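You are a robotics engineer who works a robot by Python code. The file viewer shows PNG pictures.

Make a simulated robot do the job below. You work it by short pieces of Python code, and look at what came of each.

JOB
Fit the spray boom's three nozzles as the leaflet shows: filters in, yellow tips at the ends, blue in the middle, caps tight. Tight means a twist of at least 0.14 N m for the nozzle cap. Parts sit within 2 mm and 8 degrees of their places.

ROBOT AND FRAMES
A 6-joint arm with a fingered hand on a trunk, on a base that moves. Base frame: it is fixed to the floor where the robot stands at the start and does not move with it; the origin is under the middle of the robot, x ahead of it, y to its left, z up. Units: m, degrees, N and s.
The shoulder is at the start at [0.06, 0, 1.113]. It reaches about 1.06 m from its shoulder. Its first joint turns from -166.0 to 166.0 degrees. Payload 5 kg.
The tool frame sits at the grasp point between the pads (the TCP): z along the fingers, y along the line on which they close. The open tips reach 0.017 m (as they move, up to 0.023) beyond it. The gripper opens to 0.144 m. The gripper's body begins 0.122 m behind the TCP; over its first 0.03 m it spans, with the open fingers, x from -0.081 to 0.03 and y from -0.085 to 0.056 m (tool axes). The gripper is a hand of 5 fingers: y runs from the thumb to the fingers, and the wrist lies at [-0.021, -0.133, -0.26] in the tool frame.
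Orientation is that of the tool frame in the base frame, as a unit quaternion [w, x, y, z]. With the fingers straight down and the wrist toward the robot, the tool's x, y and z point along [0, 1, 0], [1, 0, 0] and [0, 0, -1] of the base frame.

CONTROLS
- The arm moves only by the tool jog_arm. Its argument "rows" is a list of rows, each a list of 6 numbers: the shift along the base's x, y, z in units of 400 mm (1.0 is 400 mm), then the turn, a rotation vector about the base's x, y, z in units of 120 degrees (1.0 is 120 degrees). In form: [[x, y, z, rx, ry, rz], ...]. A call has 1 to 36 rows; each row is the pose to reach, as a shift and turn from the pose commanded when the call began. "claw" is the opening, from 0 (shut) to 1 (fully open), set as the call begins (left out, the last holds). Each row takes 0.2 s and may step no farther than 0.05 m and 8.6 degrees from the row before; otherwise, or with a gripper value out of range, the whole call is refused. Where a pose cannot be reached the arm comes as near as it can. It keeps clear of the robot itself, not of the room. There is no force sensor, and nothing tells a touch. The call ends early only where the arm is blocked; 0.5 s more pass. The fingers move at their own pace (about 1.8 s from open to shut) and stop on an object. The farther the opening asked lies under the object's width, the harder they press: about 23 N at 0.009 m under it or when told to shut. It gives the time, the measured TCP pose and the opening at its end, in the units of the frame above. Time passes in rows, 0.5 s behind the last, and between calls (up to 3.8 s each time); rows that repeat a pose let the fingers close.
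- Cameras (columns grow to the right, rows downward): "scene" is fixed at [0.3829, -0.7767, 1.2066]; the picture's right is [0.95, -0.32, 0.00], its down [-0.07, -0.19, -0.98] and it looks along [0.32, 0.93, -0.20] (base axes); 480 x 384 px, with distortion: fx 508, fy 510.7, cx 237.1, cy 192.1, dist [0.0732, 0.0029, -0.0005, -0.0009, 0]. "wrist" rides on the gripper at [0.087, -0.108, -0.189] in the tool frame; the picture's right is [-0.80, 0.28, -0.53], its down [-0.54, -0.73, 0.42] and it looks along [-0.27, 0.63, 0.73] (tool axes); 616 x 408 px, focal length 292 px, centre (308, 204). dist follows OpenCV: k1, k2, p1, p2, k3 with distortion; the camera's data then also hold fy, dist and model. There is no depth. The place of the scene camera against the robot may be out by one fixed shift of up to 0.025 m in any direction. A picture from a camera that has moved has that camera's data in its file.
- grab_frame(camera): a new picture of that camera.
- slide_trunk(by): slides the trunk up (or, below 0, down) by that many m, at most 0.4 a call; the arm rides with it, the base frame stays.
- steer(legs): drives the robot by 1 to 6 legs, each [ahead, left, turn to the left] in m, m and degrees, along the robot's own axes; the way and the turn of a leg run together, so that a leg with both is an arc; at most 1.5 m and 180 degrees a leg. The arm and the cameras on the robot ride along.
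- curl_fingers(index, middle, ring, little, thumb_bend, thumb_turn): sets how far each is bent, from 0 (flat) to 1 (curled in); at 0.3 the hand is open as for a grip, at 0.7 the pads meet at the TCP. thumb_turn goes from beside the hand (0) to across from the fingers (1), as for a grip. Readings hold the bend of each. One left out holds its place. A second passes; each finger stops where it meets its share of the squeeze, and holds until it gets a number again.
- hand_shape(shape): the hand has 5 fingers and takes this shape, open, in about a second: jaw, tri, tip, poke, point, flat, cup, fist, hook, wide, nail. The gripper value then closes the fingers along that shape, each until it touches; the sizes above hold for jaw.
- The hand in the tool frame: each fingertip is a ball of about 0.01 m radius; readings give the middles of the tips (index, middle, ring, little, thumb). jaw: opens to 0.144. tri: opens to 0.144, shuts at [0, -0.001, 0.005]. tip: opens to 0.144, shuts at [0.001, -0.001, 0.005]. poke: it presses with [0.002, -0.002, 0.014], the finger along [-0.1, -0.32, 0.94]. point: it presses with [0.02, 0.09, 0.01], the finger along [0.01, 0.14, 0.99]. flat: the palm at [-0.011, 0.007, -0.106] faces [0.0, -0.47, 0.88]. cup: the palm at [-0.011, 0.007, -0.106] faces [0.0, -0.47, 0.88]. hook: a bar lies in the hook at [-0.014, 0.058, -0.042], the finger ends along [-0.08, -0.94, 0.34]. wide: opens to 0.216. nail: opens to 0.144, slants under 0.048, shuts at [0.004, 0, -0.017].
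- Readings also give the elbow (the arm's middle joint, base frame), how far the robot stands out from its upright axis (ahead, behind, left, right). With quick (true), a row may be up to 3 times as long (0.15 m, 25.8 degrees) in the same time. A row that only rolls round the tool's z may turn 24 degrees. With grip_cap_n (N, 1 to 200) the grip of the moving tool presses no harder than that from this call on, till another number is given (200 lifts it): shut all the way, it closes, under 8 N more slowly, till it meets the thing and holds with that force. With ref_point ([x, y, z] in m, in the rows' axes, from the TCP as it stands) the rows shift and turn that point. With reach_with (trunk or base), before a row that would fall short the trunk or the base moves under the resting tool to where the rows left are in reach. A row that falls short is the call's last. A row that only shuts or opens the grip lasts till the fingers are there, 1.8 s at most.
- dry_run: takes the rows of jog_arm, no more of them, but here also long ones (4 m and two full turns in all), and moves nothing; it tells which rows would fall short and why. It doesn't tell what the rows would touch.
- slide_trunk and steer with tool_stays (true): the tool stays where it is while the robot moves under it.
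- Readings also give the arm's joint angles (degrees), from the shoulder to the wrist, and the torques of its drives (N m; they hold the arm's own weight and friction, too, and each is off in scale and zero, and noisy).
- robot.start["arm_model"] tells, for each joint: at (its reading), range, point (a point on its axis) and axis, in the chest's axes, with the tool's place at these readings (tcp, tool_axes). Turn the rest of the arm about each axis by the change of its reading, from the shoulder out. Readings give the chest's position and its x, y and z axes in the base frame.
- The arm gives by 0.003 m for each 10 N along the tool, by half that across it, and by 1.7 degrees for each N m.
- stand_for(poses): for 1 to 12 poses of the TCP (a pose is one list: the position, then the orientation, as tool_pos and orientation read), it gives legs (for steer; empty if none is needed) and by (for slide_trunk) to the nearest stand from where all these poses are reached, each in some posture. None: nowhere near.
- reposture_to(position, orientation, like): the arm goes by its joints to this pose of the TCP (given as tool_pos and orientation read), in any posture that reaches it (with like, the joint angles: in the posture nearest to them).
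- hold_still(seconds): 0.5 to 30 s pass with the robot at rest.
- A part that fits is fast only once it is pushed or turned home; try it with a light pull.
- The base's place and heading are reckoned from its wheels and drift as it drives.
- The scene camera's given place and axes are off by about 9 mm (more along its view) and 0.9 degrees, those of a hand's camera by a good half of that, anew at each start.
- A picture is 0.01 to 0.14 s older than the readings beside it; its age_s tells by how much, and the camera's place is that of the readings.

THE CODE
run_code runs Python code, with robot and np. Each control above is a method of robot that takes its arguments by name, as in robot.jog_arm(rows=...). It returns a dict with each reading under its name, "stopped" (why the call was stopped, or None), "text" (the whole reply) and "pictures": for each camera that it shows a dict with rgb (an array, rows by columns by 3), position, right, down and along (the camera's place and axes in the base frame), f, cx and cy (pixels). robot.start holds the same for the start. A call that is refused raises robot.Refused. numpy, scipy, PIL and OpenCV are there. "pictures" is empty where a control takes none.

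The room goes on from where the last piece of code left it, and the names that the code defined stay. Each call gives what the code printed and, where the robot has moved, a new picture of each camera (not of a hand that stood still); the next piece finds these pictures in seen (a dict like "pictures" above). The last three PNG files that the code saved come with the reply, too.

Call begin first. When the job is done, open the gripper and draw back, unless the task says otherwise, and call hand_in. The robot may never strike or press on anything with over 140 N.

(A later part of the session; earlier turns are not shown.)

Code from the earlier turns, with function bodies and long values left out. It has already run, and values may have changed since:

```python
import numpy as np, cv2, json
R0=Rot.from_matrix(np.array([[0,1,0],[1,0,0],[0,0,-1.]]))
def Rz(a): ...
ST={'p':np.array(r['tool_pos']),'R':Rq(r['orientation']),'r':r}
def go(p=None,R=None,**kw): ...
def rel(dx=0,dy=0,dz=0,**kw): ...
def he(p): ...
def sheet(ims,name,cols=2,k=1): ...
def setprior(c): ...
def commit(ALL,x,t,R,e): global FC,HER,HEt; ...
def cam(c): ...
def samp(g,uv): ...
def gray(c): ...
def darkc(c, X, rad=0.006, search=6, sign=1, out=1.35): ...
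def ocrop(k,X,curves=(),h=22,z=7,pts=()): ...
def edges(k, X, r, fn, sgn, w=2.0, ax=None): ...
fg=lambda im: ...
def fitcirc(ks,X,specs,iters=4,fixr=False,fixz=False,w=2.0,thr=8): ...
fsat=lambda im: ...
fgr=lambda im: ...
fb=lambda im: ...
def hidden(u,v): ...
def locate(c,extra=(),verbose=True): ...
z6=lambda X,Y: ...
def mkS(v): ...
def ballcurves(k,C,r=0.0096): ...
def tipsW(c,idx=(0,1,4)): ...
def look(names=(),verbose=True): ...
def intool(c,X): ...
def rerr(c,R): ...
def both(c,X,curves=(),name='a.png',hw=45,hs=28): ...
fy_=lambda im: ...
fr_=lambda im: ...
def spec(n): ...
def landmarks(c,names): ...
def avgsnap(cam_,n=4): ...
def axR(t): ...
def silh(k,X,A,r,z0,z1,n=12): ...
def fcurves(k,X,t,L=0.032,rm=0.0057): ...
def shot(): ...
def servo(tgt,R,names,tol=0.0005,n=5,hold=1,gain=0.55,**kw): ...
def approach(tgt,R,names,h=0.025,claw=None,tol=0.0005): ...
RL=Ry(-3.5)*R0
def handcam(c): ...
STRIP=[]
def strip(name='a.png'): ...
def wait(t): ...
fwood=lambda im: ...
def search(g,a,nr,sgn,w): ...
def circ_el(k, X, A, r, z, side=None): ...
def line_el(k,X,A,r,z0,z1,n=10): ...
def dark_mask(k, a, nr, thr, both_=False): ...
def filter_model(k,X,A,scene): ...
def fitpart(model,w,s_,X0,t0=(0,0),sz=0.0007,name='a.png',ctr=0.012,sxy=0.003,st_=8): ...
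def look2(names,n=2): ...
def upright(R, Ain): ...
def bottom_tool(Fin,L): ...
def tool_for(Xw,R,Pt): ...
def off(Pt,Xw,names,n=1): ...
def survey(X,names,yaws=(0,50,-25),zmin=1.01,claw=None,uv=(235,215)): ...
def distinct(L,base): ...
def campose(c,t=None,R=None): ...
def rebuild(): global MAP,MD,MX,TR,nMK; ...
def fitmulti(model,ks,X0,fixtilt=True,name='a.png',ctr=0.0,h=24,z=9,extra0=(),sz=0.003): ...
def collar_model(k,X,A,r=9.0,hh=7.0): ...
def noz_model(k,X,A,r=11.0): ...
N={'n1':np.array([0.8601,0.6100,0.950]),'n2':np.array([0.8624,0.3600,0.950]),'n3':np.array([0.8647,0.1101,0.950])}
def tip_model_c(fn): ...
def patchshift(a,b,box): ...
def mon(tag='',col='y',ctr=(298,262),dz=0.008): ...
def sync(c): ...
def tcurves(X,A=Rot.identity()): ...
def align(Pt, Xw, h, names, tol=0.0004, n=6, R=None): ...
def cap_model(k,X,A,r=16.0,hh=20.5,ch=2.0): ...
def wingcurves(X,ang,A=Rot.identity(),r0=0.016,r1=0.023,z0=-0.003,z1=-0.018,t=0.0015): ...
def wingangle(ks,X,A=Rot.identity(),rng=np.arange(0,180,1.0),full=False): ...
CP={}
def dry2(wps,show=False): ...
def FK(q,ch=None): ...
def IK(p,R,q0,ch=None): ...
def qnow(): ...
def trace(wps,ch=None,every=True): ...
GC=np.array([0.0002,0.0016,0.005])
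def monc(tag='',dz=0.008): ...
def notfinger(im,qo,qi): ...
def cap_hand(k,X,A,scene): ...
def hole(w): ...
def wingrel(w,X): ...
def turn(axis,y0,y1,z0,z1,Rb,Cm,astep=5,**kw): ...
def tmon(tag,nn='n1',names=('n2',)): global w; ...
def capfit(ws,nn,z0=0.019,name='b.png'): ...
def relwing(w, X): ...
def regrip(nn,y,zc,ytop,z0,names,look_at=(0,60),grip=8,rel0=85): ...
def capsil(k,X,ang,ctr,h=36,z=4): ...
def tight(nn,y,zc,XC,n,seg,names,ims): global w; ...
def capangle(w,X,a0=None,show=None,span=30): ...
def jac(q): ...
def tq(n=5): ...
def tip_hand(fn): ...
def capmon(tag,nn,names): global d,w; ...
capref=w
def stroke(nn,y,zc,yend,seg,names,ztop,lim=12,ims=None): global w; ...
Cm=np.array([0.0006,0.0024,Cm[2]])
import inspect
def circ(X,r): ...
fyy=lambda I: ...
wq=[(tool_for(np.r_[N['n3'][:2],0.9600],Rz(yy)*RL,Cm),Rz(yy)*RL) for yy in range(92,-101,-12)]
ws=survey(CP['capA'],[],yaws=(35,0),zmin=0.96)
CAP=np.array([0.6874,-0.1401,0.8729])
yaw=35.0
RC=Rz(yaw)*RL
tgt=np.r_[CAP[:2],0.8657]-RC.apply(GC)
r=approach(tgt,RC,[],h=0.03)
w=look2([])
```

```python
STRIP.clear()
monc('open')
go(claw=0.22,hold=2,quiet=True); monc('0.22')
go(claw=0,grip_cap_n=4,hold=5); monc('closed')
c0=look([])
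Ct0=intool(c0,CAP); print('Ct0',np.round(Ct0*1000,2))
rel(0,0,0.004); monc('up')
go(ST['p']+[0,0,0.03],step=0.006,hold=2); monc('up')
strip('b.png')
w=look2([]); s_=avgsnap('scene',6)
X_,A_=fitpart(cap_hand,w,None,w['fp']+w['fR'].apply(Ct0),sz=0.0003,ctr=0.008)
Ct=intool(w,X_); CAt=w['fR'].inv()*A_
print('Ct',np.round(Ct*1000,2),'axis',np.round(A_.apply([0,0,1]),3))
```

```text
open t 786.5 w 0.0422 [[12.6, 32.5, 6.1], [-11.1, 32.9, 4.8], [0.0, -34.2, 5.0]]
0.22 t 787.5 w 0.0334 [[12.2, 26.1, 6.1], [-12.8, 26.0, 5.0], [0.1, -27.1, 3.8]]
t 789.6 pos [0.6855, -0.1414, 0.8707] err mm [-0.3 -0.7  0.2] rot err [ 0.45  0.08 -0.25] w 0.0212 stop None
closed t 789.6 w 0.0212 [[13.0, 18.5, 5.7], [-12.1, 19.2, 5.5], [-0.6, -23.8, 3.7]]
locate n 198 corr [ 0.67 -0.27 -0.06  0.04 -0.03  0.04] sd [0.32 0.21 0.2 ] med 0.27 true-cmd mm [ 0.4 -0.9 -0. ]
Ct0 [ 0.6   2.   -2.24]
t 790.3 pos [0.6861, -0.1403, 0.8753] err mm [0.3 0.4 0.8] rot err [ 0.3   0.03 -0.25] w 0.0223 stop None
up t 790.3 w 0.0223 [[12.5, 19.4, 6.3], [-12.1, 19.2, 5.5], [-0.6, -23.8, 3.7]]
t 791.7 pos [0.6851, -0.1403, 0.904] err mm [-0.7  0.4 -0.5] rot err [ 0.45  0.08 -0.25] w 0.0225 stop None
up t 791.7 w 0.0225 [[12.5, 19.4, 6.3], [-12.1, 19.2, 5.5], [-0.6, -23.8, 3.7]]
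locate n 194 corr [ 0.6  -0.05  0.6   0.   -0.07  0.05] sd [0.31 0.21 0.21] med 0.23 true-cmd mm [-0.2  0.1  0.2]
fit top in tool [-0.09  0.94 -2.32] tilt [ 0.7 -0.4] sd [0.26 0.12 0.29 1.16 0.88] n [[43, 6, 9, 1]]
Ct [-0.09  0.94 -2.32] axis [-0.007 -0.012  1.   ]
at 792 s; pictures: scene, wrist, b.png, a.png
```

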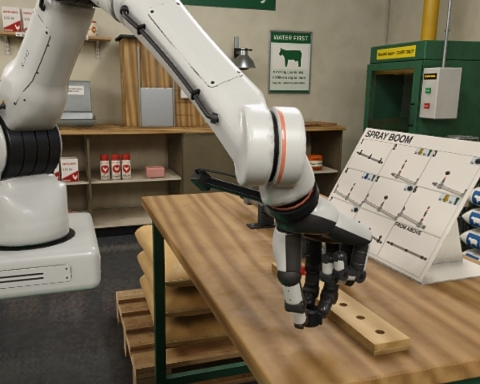

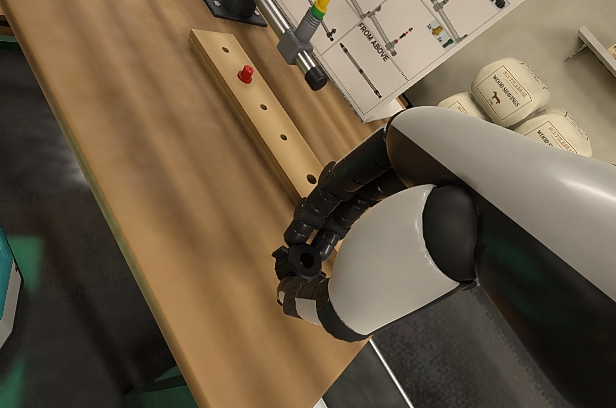

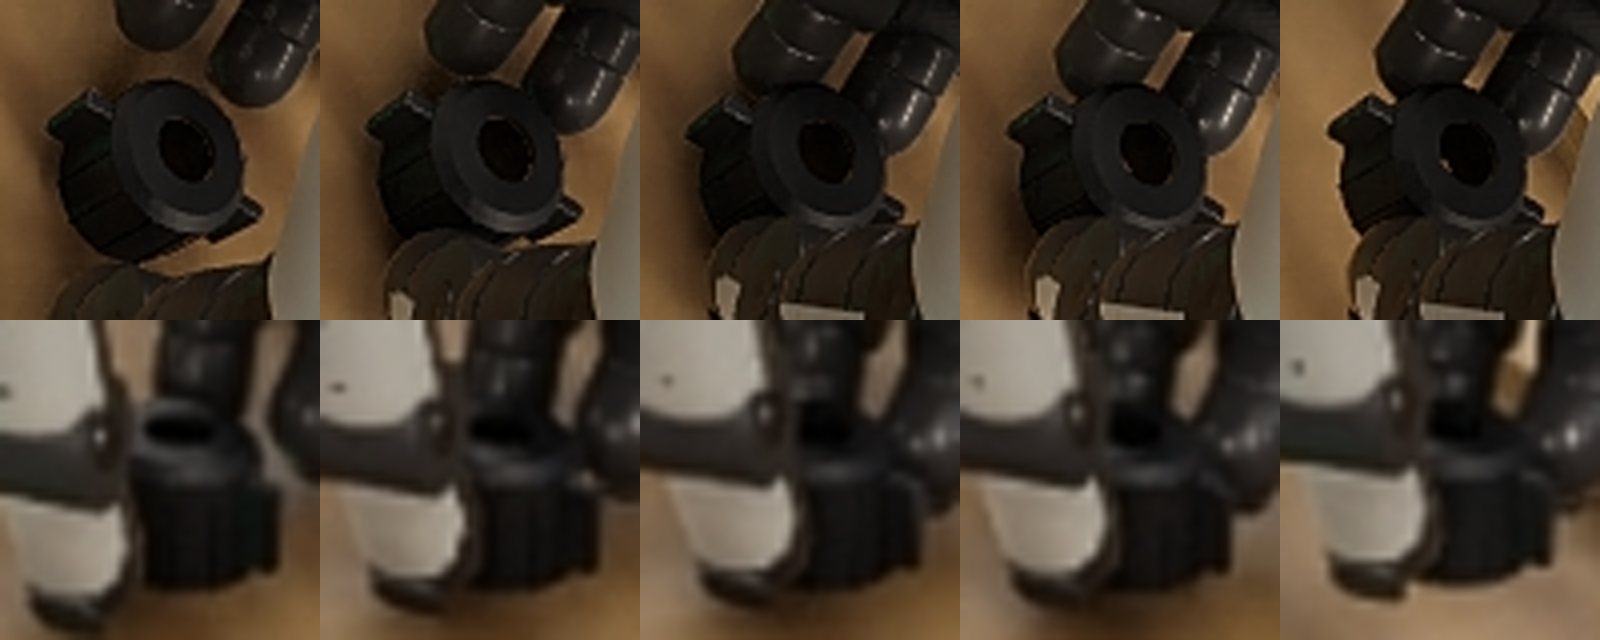

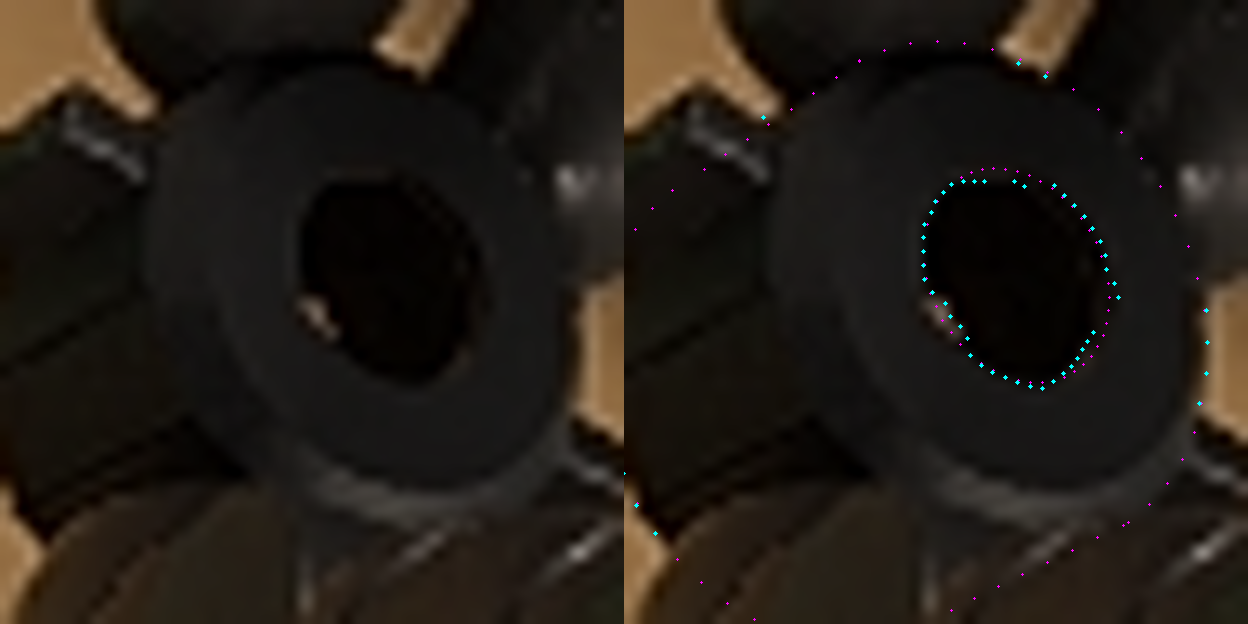

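```python
Bc=bottom_tool((Ct,CAt),0.0229); Cm=bottom_tool((Ct,CAt),0.008)
print('Bc',np.round(Bc*1000,2),'Cm',np.round(Cm*1000,2))
Rb=RL
yaw=76.0
RS=Rz(yaw)*Rb
AX=np.r_[N['n3'][:2]+[0.0003,0.0002],0.950]
ph=tool_for(AX+[0,0,0.036],RS,Bc)
go(np.array([0.73,-0.08,1.0]),step=0.015)
go(np.array([0.80,0.04,1.02]),Rz(55)*Rb,step=0.016,astep=4)
go(np.r_[ph[:2],1.02],RS,step=0.014,astep=4,hold=1)
go(ph,step=0.005,hold=1)
nm=['tred']
w=look2(nm); 
X_,A_=fitpart(cap_hand,w,None,w['fp']+w['fR'].apply(Ct),sz=0.0003,ctr=0.008)
print('Ct now',np.round(intool(w,X_)*1000,2),'axis',np.round(A_.apply([0,0,1]),3))
off(Bc,AX,nm)
```

```text
Bc [ 0.07 -0.25 20.54] Cm [-0.03  0.53  5.67]
t 794.7 pos [0.7295, -0.0794, 1.0003] err mm [-0.5  0.6  0.3] rot err [ 0.45  0.08 -0.25] w 0.0213 stop None
t 796.8 pos [0.799, 0.0391, 1.0197] err mm [-1.  -0.9 -0.3] rot err [ 0.25  0.07 -0.05] w 0.0206 stop None
t 798.7 pos [0.8638, 0.1088, 1.0204] err mm [-1.  -0.5  0.4] rot err [-0.12  0.21 -0.02] w 0.0217 stop None
t 799.8 pos [0.8646, 0.1084, 1.0069] err mm [-0.2 -0.9  0.4] rot err [-0.02  0.09 -0.13] w 0.0217 stop None
locate n 109 corr [ 0.51  0.24  0.19  0.08 -0.08  0.09] sd [0.13 0.11 0.15] med 0.17 true-cmd mm [ 0.4 -0.5  0.5]
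fit top in tool [ 0.04  0.68 -2.31] tilt [1.7 0.6] sd [0.24 0.22 0.29 1.15 0.86] n [[30, 5, 10, 1]]
Ct now [ 0.04  0.68 -2.31] axis [ 0.01 -0.03  1.  ]
  off [ 0.5 -0.5 36.5]
at 800 s; pictures: scene, wrist, a.png
```

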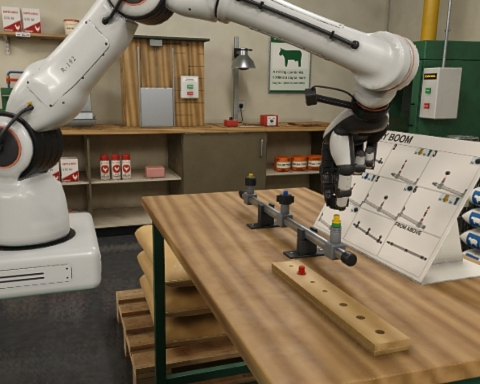

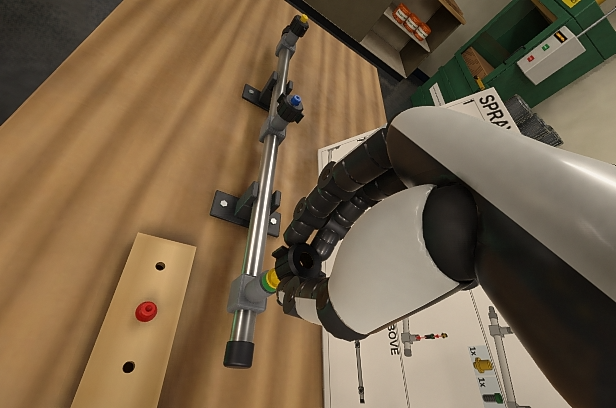

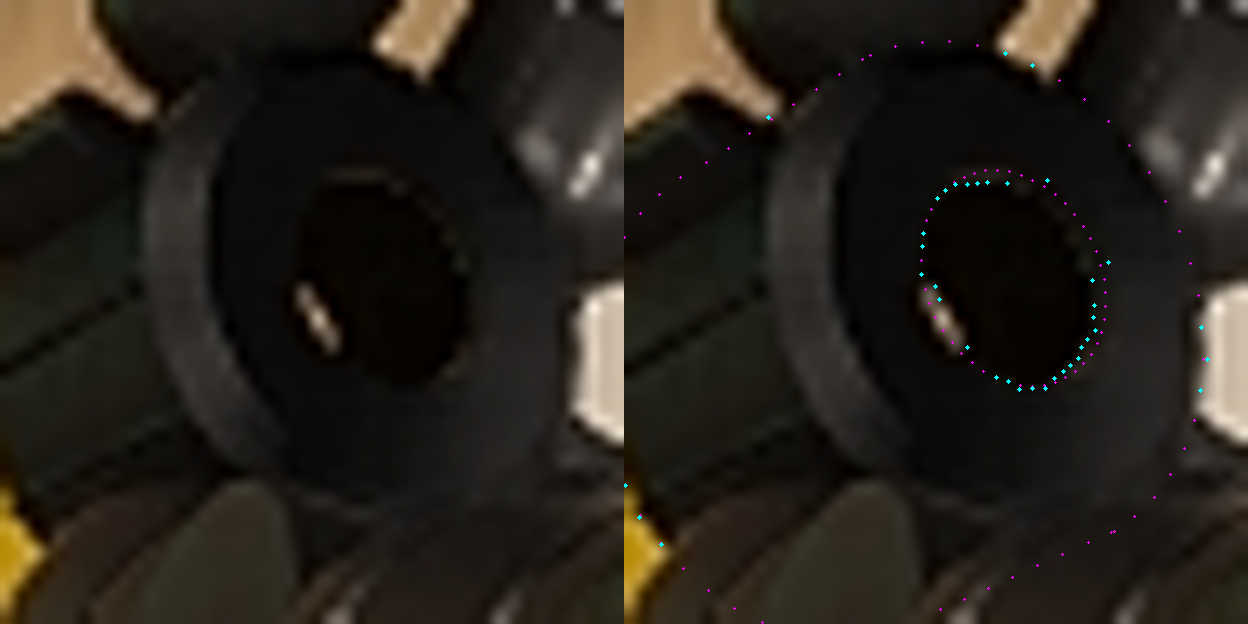

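```python
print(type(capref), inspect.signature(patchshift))
Ct=np.array([0.0,0.0008,-0.00232]); Bc=np.array([0.0002,-0.0003,0.02054]); Cm=np.array([0.0001,0.0004,0.00567])
align(Bc,AX,0.0265,nm)
w=look(nm)
capref=w if isinstance(capref,dict) else w['rgb']
STRIP.clear()
capmon('ref','n3',nm)
for dz in (-0.008,-0.008):
    go(ST['p']+[0,0,dz],step=0.004,quiet=True); capmon('d','n3',nm)
strip()
```

```text
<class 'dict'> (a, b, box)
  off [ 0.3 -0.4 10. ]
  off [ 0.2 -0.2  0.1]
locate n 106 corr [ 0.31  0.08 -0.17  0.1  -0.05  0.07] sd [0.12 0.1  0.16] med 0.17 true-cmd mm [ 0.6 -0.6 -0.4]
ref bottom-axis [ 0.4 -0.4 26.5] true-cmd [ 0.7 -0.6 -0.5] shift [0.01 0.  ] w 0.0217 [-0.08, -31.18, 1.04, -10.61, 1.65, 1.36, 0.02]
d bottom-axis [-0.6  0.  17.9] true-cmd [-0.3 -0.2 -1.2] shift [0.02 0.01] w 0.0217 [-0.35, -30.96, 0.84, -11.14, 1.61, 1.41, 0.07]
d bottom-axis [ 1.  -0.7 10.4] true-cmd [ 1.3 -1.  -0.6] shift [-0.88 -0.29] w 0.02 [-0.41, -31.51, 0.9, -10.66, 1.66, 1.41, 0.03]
at 802 s; pictures: scene, wrist, a.png
```

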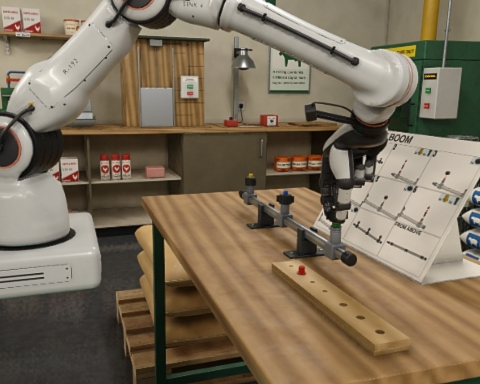

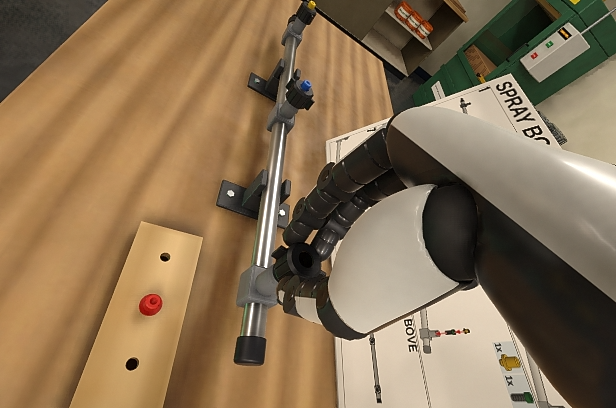

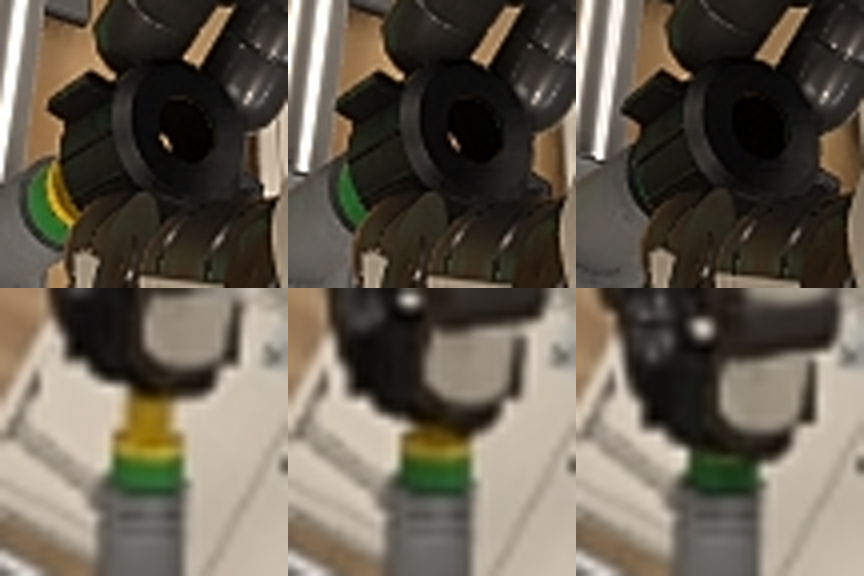

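```python
w=look2(nm)
X_,A_=fitpart(cap_hand,w,None,w['fp']+w['fR'].apply(Ct),sz=0.0003,ctr=0.008)
print('Ct now',np.round(intool(w,X_)*1000,2),'axis',np.round(A_.apply([0,0,1]),3),'top-axis',np.round((X_-AX)*1000,2), np.round(w['tips'][[0,1,4]]*1000,1).tolist())
k=cam(w)
ims=[ocrop(cam(capref),capref['fp']+capref['fR'].apply(Cm),(),h=36,z=9),ocrop(k,w['fp']+w['fR'].apply(Cm),(),h=36,z=9)]
sheet(ims,'b.png',2)
```

```text
locate n 130 corr [ 1.22  0.11  0.51  0.08 -0.05  0.03] sd [0.11 0.1  0.15] med 0.16 true-cmd mm [ 1.3 -1.  -0.7]
fit top in tool [ 0.86  0.86 -2.3 ] tilt [-1.  -2.1] sd [0.21 0.2  0.3  1.19 0.85] n [[41, 6, 2, 1]]
Ct now [ 0.86  0.86 -2.3 ] axis [-0.037  0.017  0.999] top-axis [ 0.26 -0.79 33.21] [[12.7, 18.9, 6.2], [-12.1, 19.2, 5.5], [1.2, -24.7, 4.8]]
at 802 s; pictures: a.png, b.png
```

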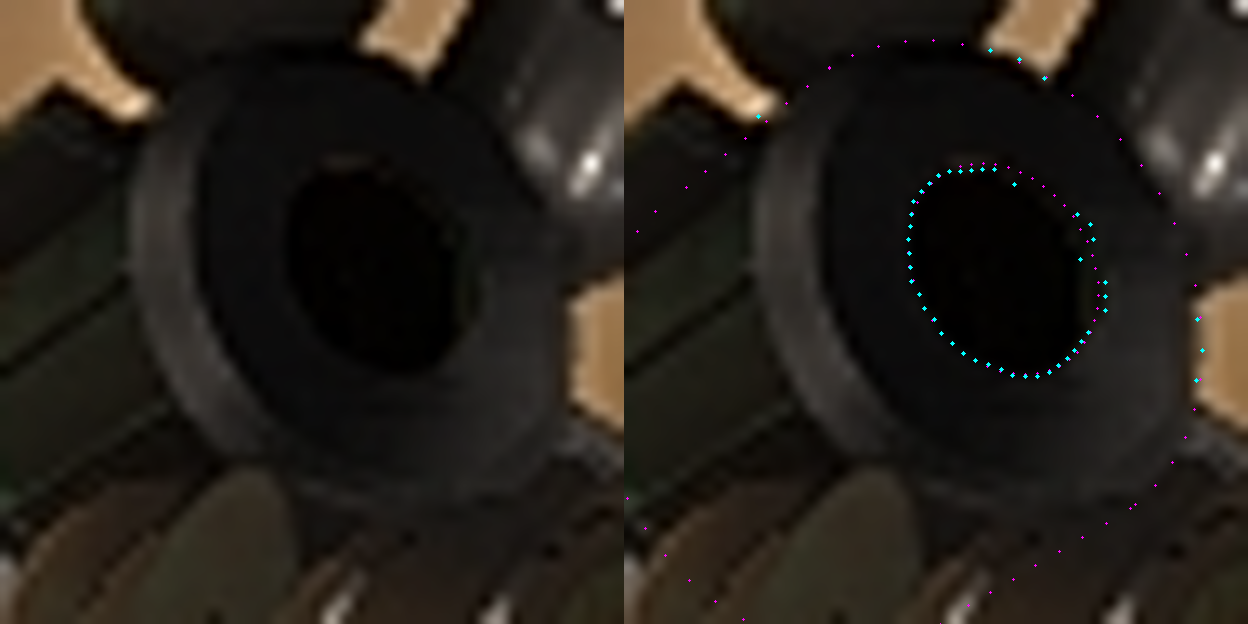

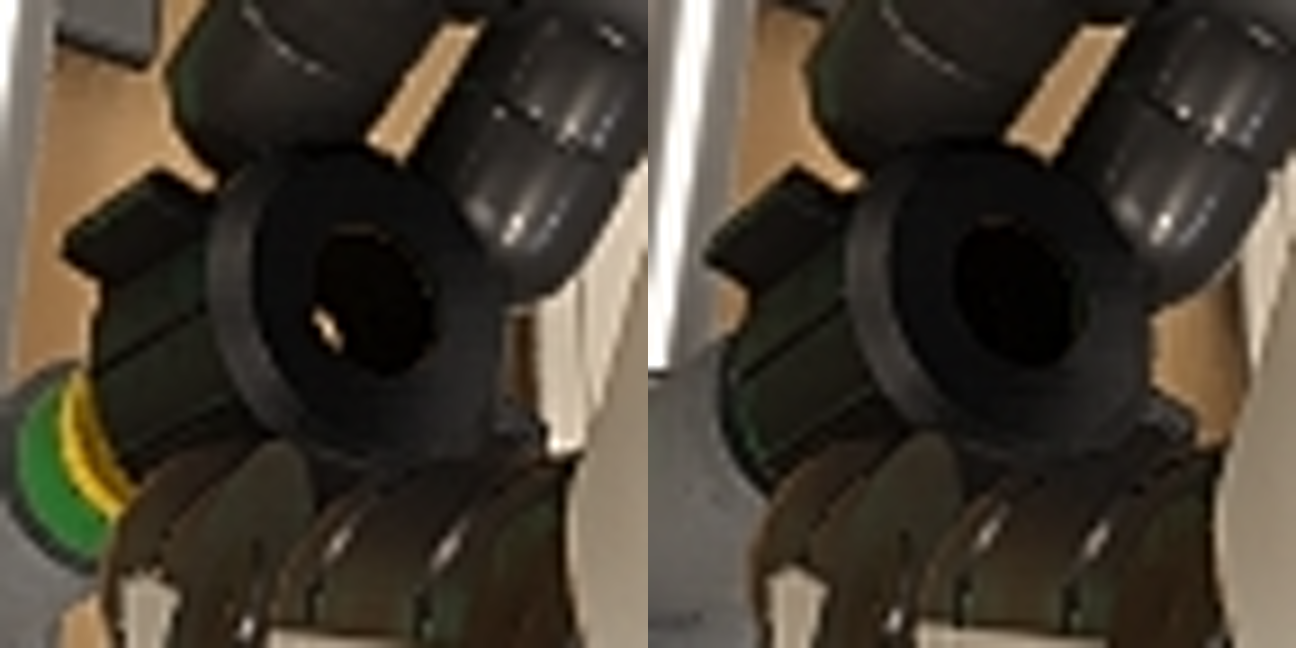

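```python
Ct=np.array([0.0007,0.0008,-0.00232]); Bc=np.array([0.0006,-0.0003,0.02054]); Cm=np.array([0.0007,0.0004,0.00567])
capref=w
STRIP.clear()
rel(-0.0004,0.0005,-0.002); capmon('d','n3',nm)
for dz in (-0.002,-0.002,-0.002):
    rel(0,0,dz); capmon('d','n3',nm)
strip()
```

```text
t 802.9 pos [0.8646, 0.1096, 0.9798] err mm [ 0.3 -0.5  0.3] rot err [-0.02  0.09 -0.13] w 0.02 stop None
d bottom-axis [-0.2 -0.3  8.4] true-cmd [ 0.8 -1.2 -0.6] shift [-0.02 -0.01] w 0.02 [-0.34, -30.38, 0.77, -10.97, 1.58, 1.48, 0.04]
t 803.6 pos [0.8632, 0.11, 0.9772] err mm [-1.1 -0.1 -0.3] rot err [-0.02  0.09 -0.13] w 0.02 stop None
d bottom-axis [-1.   0.   6.8] true-cmd [ 0.1 -0.8 -0.2] shift [-0.01 -0.03] w 0.02 [-0.27, -30.17, 0.68, -11.24, 1.57, 1.5, 0.13]
t 804.1 pos [0.8635, 0.1088, 0.9752] err mm [-0.8 -1.3 -0.3] rot err [-0.02  0.09 -0.13] w 0.02 stop None
d bottom-axis [-0.3 -0.2  4.8] true-cmd [ 0.8 -1.1 -0.2] shift [-0.03 -0.01] w 0.02 [-0.01, -30.68, 0.92, -10.66, 1.64, 1.43, 0.04]
t 804.7 pos [0.8645, 0.1091, 0.9741] err mm [ 0.2 -1.   0.6] rot err [-0.02  0.09 -0.13] w 0.02 stop None
d bottom-axis [-0.2 -0.2  2.6] true-cmd [ 0.9 -1.  -0.4] shift [-0.05 -0.05] w 0.02 [-0.17, -30.58, 0.84, -10.8, 1.63, 1.37, 0.03]
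at 805 s; pictures: scene, wrist, a.png
```

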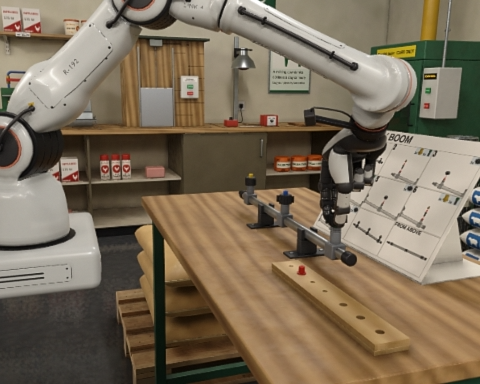

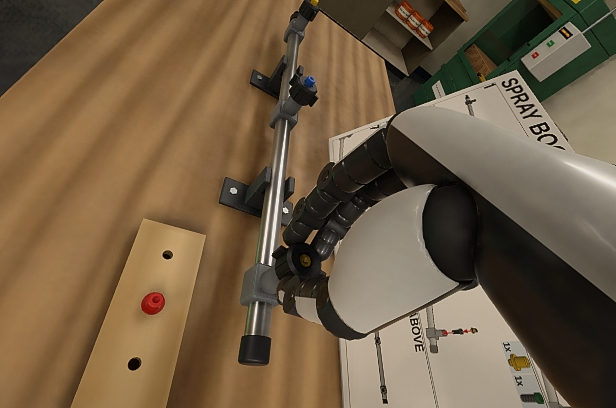

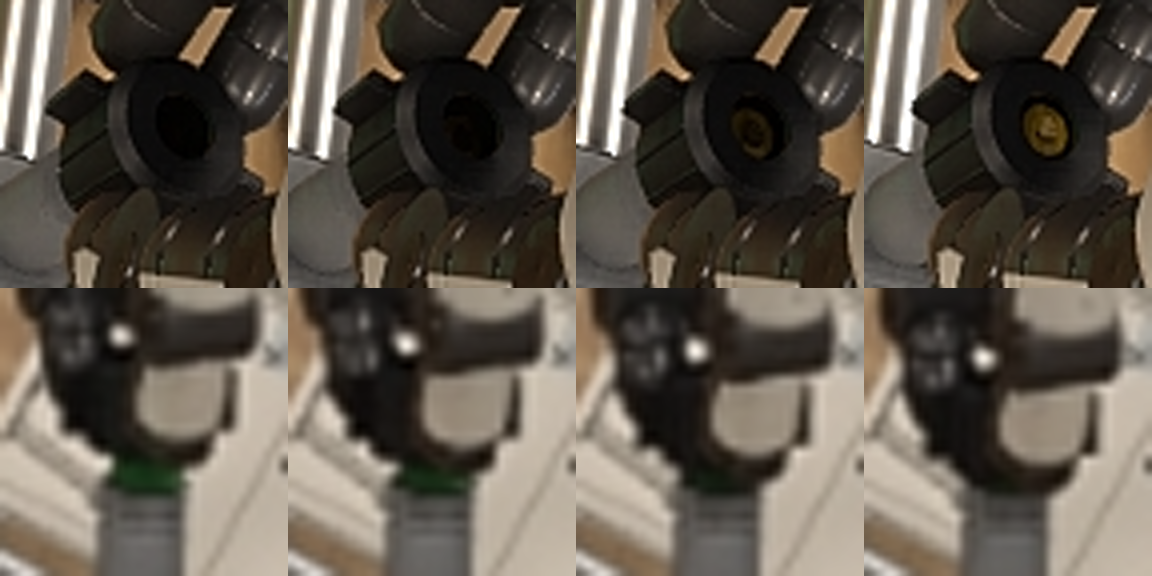

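```python
STRIP.clear()
for dz in (-0.002,-0.002,-0.0015,-0.0012):
    rel(0,0,dz); capmon('d','n3',nm)
strip()
```

```text
t 805.1 pos [0.8647, 0.1092, 0.971] err mm [ 0.4 -0.9 -0.5] rot err [-0.02  0.09 -0.13] w 0.02 stop None
d bottom-axis [-0.1 -0.1  0.5] true-cmd [ 0.9 -0.9 -0.5] shift [-0.09 -0.08] w 0.02 [-0.56, -30.95, 0.82, -10.7, 1.55, 1.43, 0.02]
t 805.6 pos [0.8639, 0.1103, 0.9702] err mm [-0.4  0.2  0.7] rot err [-0.02  0.09 -0.13] w 0.0208 stop None
d bottom-axis [ 0.  -0.1 -1.4] true-cmd [ 1.1 -1.  -0.5] shift [ 0.52 -0.26] w 0.0208 [-0.27, -30.78, 0.45, -10.74, 1.65, 1.43, 0.05]
t 806.2 pos [0.8641, 0.1097, 0.9672] err mm [-0.2 -0.4 -0.8] rot err [-0.02  0.09 -0.13] w 0.0209 stop None
d bottom-axis [ 0.2 -0.  -3.7] true-cmd [ 1.3 -0.9 -1.2] shift [ 0.44 -0.1 ] w 0.0209 [-1.25, -31.21, 0.93, -10.73, 1.96, 1.53, 0.09]
t 806.4 pos [0.8641, 0.1098, 0.9672] err mm [-0.2 -0.3  0.4] rot err [-0.02  0.09 -0.13] w 0.0209 stop None
d bottom-axis [ 0.2  0.1 -3.5] true-cmd [ 1.3 -0.7  0.2] shift [ 0.39 -0.06] w 0.0209 [-1.56, -31.65, 0.71, -10.83, 1.98, 1.6, 0.02]
at 806 s; pictures: scene, wrist, a.png
```

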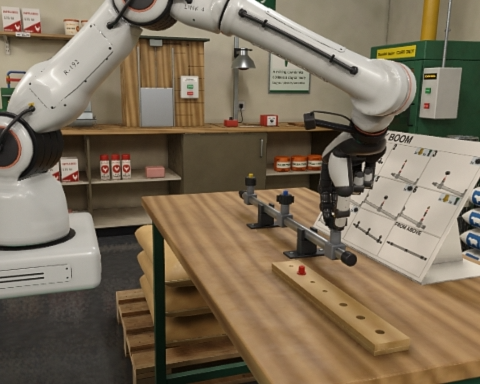

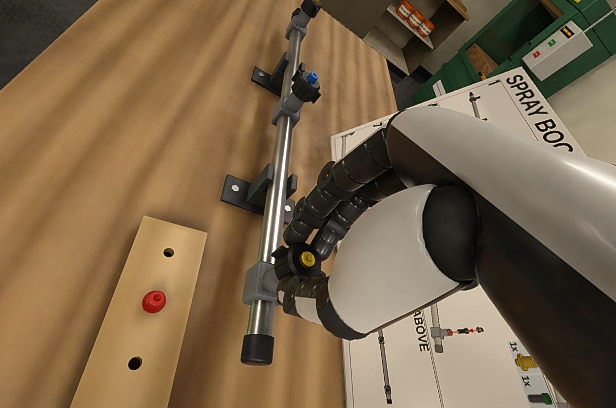

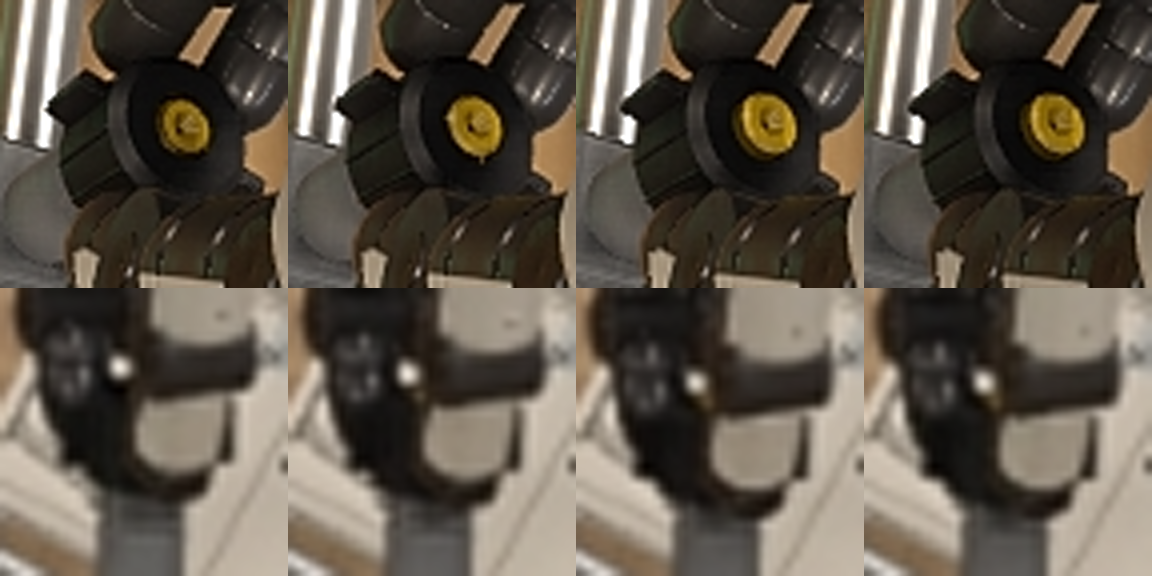

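```python
rel(0,0,-0.0008); capmon('d','n3',nm)
go(claw=0,grip_cap_n=8,hold=3); capmon('8N','n3',nm)
Rb=Rz(-yaw)*ST['R']
zc=(ST['p']+ST['R'].apply(Cm))[2]
print('zc',zc,'cmd Cm off',np.round((ST['p']+ST['R'].apply(Cm)-N['n3'])*1000,2))
y=yaw
ims=[]
STRIP.clear()
y,zc,zt=stroke('n3',y,zc,-98,29,nm,0.9697,ims=ims)
print(y,zc,zt)
sheet(ims,'a.png',4)
```

```text
t 806.9 pos [0.8641, 0.1097, 0.9669] err mm [-0.2 -0.4  0.9] rot err [-0.02  0.09 -0.13] w 0.0209 stop None
d bottom-axis [ 0.   0.1 -3.7] true-cmd [ 1.1 -0.7  0.8] shift [ 0.58 -0.1 ] w 0.0209 [-1.07, -30.14, 0.91, -10.54, 1.77, 1.47, 0.07]
t 807.7 pos [0.8639, 0.1097, 0.9667] err mm [-0.4 -0.4  0.7] rot err [-0.02  0.09 -0.13] w 0.0208 stop None
8N bottom-axis [-0.2  0.  -4.1] true-cmd [ 0.9 -0.8  0.4] shift [ 0.86 -0.17] w 0.0208 [-1.57, -29.76, 0.76, -11.22, 1.84, 1.35, 0.04]
zc 0.9604045733660289 cmd Cm off [-0.93  0.85 10.4 ]
hand 75.9 cap [165.1   0.   -0.2] rel 89.1 true-cmd [ 0.8 -0.8  0.4] [ 0.04  0.   -0.04] w 0.0208 [-1.57, -29.76, 0.76, -11.22, 1.84, 1.35, 0.04]
hand 46.9 cap [137.9  -0.1  -0. ] rel 91.0 true-cmd [-0.7 -0.2  0.7] [ 0.35  0.29 -0.1 ] w 0.0209 [-0.42, -27.31, 0.75, -11.52, 1.48, 0.7, -0.01]
hand 17.8 cap [109.2   0.    0. ] rel 91.4 true-cmd [-0.3  0.2  0.4] [ 0.02 -0.19 -0.17] w 0.0209 [1.0, -24.45, 0.77, -12.09, 0.81, -0.29, -0.07]
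hand -10.8 cap [81.8  0.2 -0.1] rel 92.6 true-cmd [-0.6  0.2  0.6] [-0.01  0.05  0.16] w 0.0209 [1.06, -22.92, 0.61, -11.95, 0.06, -1.63, -0.06]
hand -40.0 cap [54.2  0.2 -0.1] rel 94.2 true-cmd [0.  0.8 0.5] [ 0.02 -0.03 -0.02] w 0.0209 [-0.43, -22.71, 1.08, -11.85, -0.66, -0.67, 0.13]
hand -69.3 cap [24.2  0.1 -0.1] rel 93.4 true-cmd [0.4 1.1 0.5] [ 0.01 -0.09 -0.28] w 0.0209 [-1.36, -24.36, 0.67, -10.63, -1.06, -0.06, 0.03]
hand -98.1 cap [-5.   0.1 -0.1] rel 93.1 true-cmd [0.4 0.7 0.3] [-0.29 -0.23 -0.09] w 0.0209 [0.74, -26.15, 0.76, -9.97, -1.23, 0.49, -0.01]
-98.0 0.9590512400326954 0.9683466666666665
at 817 s; pictures: scene, wrist, a.png
```

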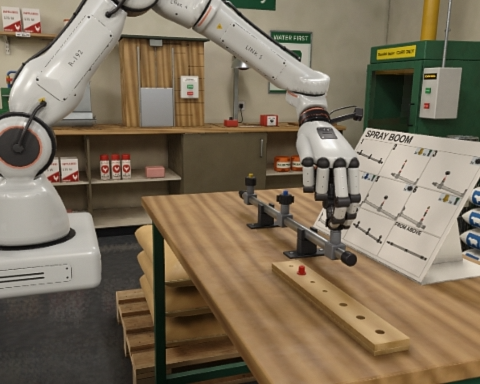

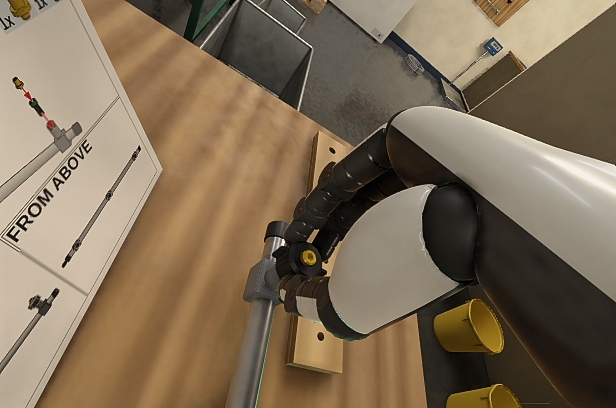

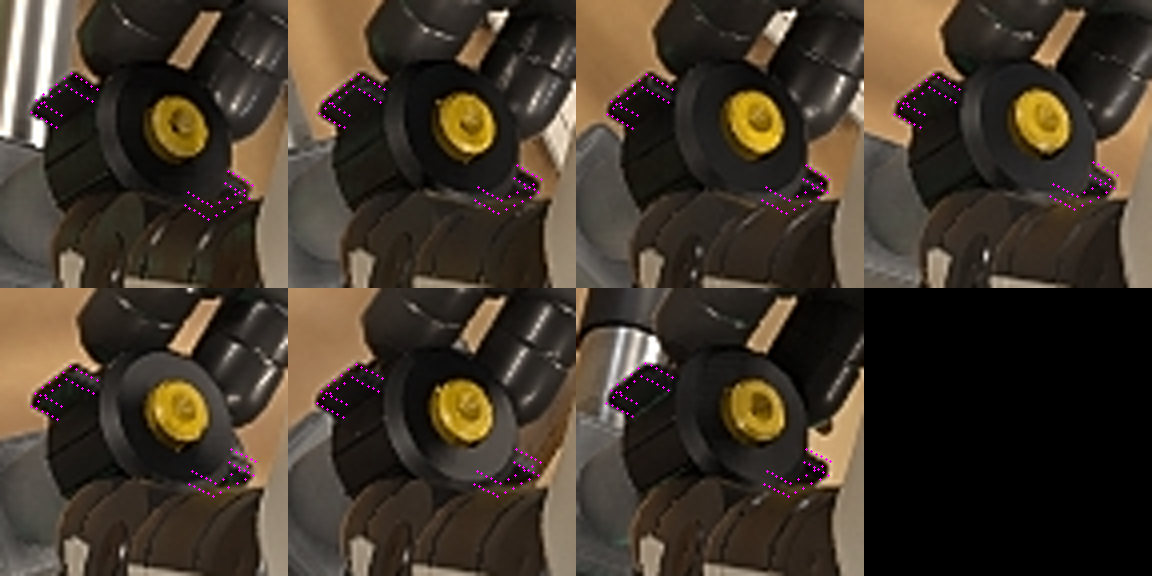

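```python
Cm=np.array([0.0006,0.0024,Cm[2]])
y,zc,Xc,ac=regrip('n3',y,zc,92,zt-0.95,nm,look_at=(0,50))
print(y,zc,Xc,ac)
ims=[]
y,zc,zt=stroke('n3',y,zc,max(y-183,-100),31,nm,Xc[2],ims=ims)
print(y,zc,zt)
sheet(ims,'a.png',4)
```

```text
multi [0.8648 0.1101 0.9683] rest [-0.  0.] sd [0.1  0.07 0.13 0.01 0.01] n [31, 46, 49]
cap top over nozzle [ 0.1  -0.05 18.29] wings 173.0
regrip yaw 88.0 rel 85.0
88.0 0.9584938106645466 [0.86480344 0.11005458 0.96829381] 173.0
hand 87.8 cap [174.6   0.2  -0.2] rel 86.7 true-cmd [ 0.8 -1.1  0. ] [ 0.03  0.14 -0.14] w 0.0226 [0.93, -32.85, 0.86, -11.06, 1.24, 1.28, 0.05]
hand 56.7 cap [147.5   0.1  -0.1] rel 90.8 true-cmd [-0.5 -1.2  0.4] [-0.08  0.2  -0.31] w 0.0216 [1.49, -28.71, 0.68, -11.29, 1.13, 0.9, 0.01]
hand 25.7 cap [116.1   0.3  -0. ] rel 90.4 true-cmd [-0.2 -1.2 -0. ] [ 0.38  0.13 -0.31] w 0.0241 [-0.13, -26.09, 0.62, -11.85, 1.24, 0.46, 0.08]
hand -5.0 cap [87. -0. -0.] rel 92.0 true-cmd [-0.5 -0.4  0.1] [0.26 0.07 0.01] w 0.0233 [-0.47, -23.64, 0.65, -12.43, 0.42, -0.98, 0.07]
hand -36.3 cap [55.2 -0.1  0.1] rel 91.5 true-cmd [-0.5 -0.5  0.7] [ 0.3  -0.04 -0.32] w 0.0217 [-1.38, -22.54, 1.44, -13.25, -0.65, -0.9, 0.15]
hand -67.3 cap [24.5  0.1 -0. ] rel 91.9 true-cmd [-0.9 -0.1  0.7] [-0.25 -0.12 -0.36] w 0.0217 [-0.86, -25.74, 0.79, -11.95, -1.24, -0.15, 0.06]
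hand -95.0 cap [-3.4  0.2  0.1] rel 91.6 true-cmd [-0.6  0.3  0.5] [-0.08 -0.28  0.01] w 0.0217 [0.28, -28.4, 0.67, -11.39, -1.74, -0.25, 0.11]
-95.0 0.9570704773312132 0.9668704773312132
at 841 s; pictures: scene, wrist, b.png, a.png
```

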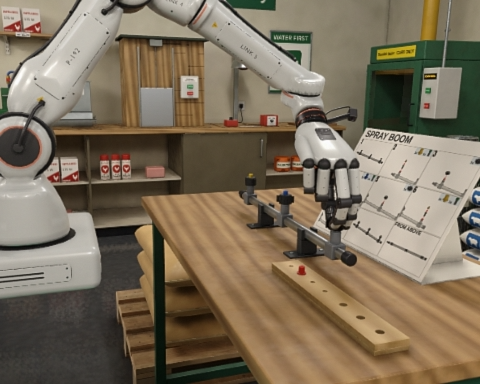

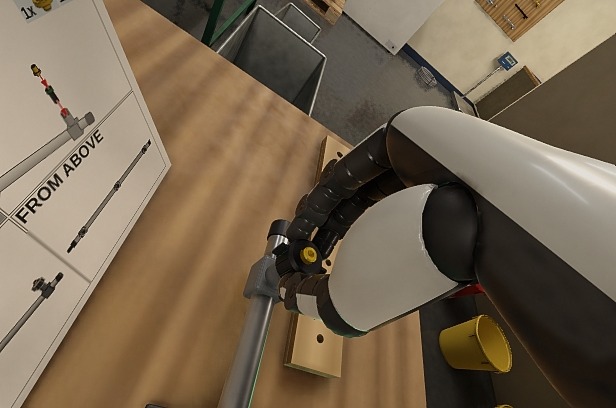

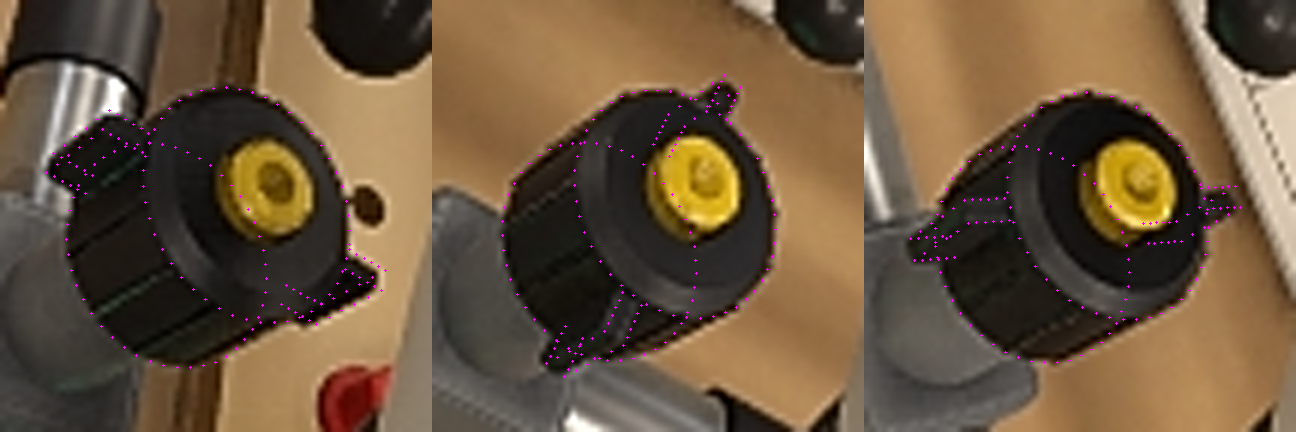

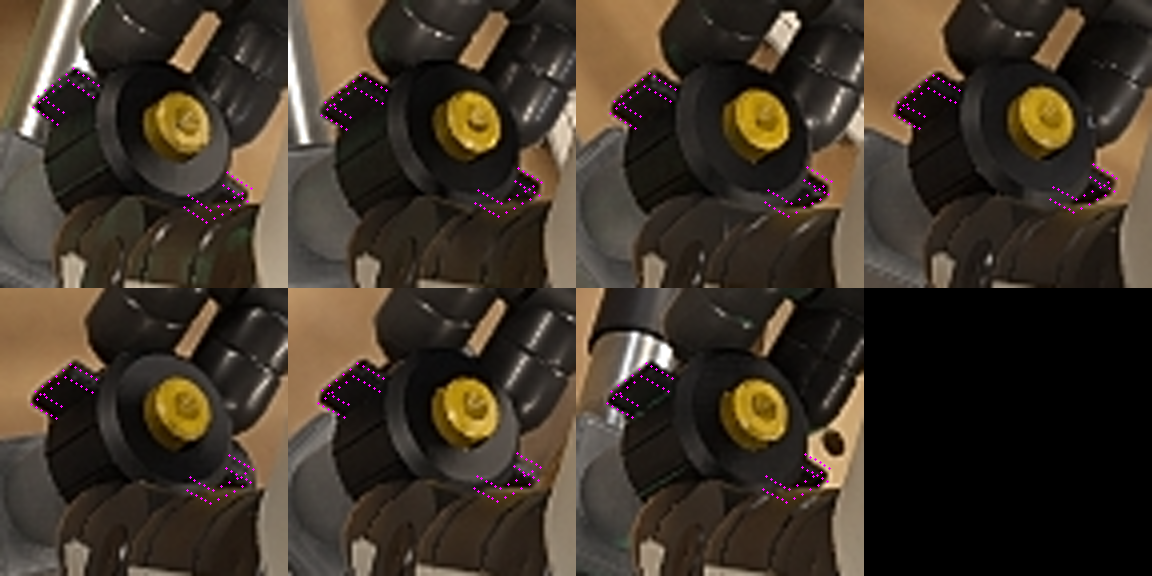

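```python
y,zc,Xc,ac=regrip('n3',y,zc,92,zt-0.95,nm,look_at=(0,50))
print(y,zc,Xc,ac)
ims=[]
y,zc,zt=stroke('n3',y,zc,max(y-183,-100),31,nm,Xc[2],ims=ims)
print(y,zc,zt)
sheet(ims,'a.png',4)
```

```text
multi [0.8649 0.11   0.9669] rest [-0.  0.] sd [0.11 0.07 0.14 0.01 0.01] n [30, 45, 48]
cap top over nozzle [ 0.2  -0.09 16.89] wings 174.0
regrip yaw 89.0 rel 85.0
89.0 0.9570921956923152 [0.86489541 0.11001084 0.9668922 ] 174.0
hand 88.9 cap [177.   0.  -0.] rel 88.1 true-cmd [0.8 0.3 0.6] [ 0.02 -0.03 -0.02] w 0.019 [0.44, -32.08, 1.38, -10.9, 1.26, 1.49, 0.06]
hand 57.8 cap [148.5   0.1  -0. ] rel 90.7 true-cmd [ 0.2 -0.   0.3] [-0.04  0.11 -0.18] w 0.0212 [0.26, -28.67, 0.85, -10.39, 1.3, 1.23, 0.07]
hand 26.6 cap [115.9  -0.1   0. ] rel 89.3 true-cmd [ 0.4 -0.7  0.5] [ 0.09 -0.04 -0.39] w 0.0207 [0.05, -26.07, 0.83, -10.67, 1.03, 0.51, 0.08]
hand -4.2 cap [87.4  0.1 -0. ] rel 91.6 true-cmd [ 0.2 -0.3  0.8] [-0.01  0.13 -0.18] w 0.0206 [-0.45, -24.21, 0.89, -12.0, 0.61, -0.44, 0.16]
hand -35.2 cap [55.8  0.   0. ] rel 91.0 true-cmd [-0.3 -0.5  0.6] [ 0.19 -0.05 -0.22] w 0.0221 [-2.74, -22.96, 0.89, -12.2, -0.38, -0.83, 0.09]
hand -66.1 cap [26.1  0.2  0.1] rel 92.2 true-cmd [-0.3 -0.3  0.2] [-0.07 -0.14 -0.09] w 0.0212 [-2.09, -25.49, 0.65, -10.95, -0.98, -0.19, 0.14]
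hand -94.2 cap [-3.   0.3  0.3] rel 91.3 true-cmd [-0.4  0.3  0.6] [-0.37 -0.04 -0.28] w 0.0212 [-2.53, -28.21, 1.01, -11.81, -1.25, -0.17, 0.07]
-94.0 0.9556688623589817 0.9654688623589818
at 865 s; pictures: scene, wrist, b.png, a.png
```

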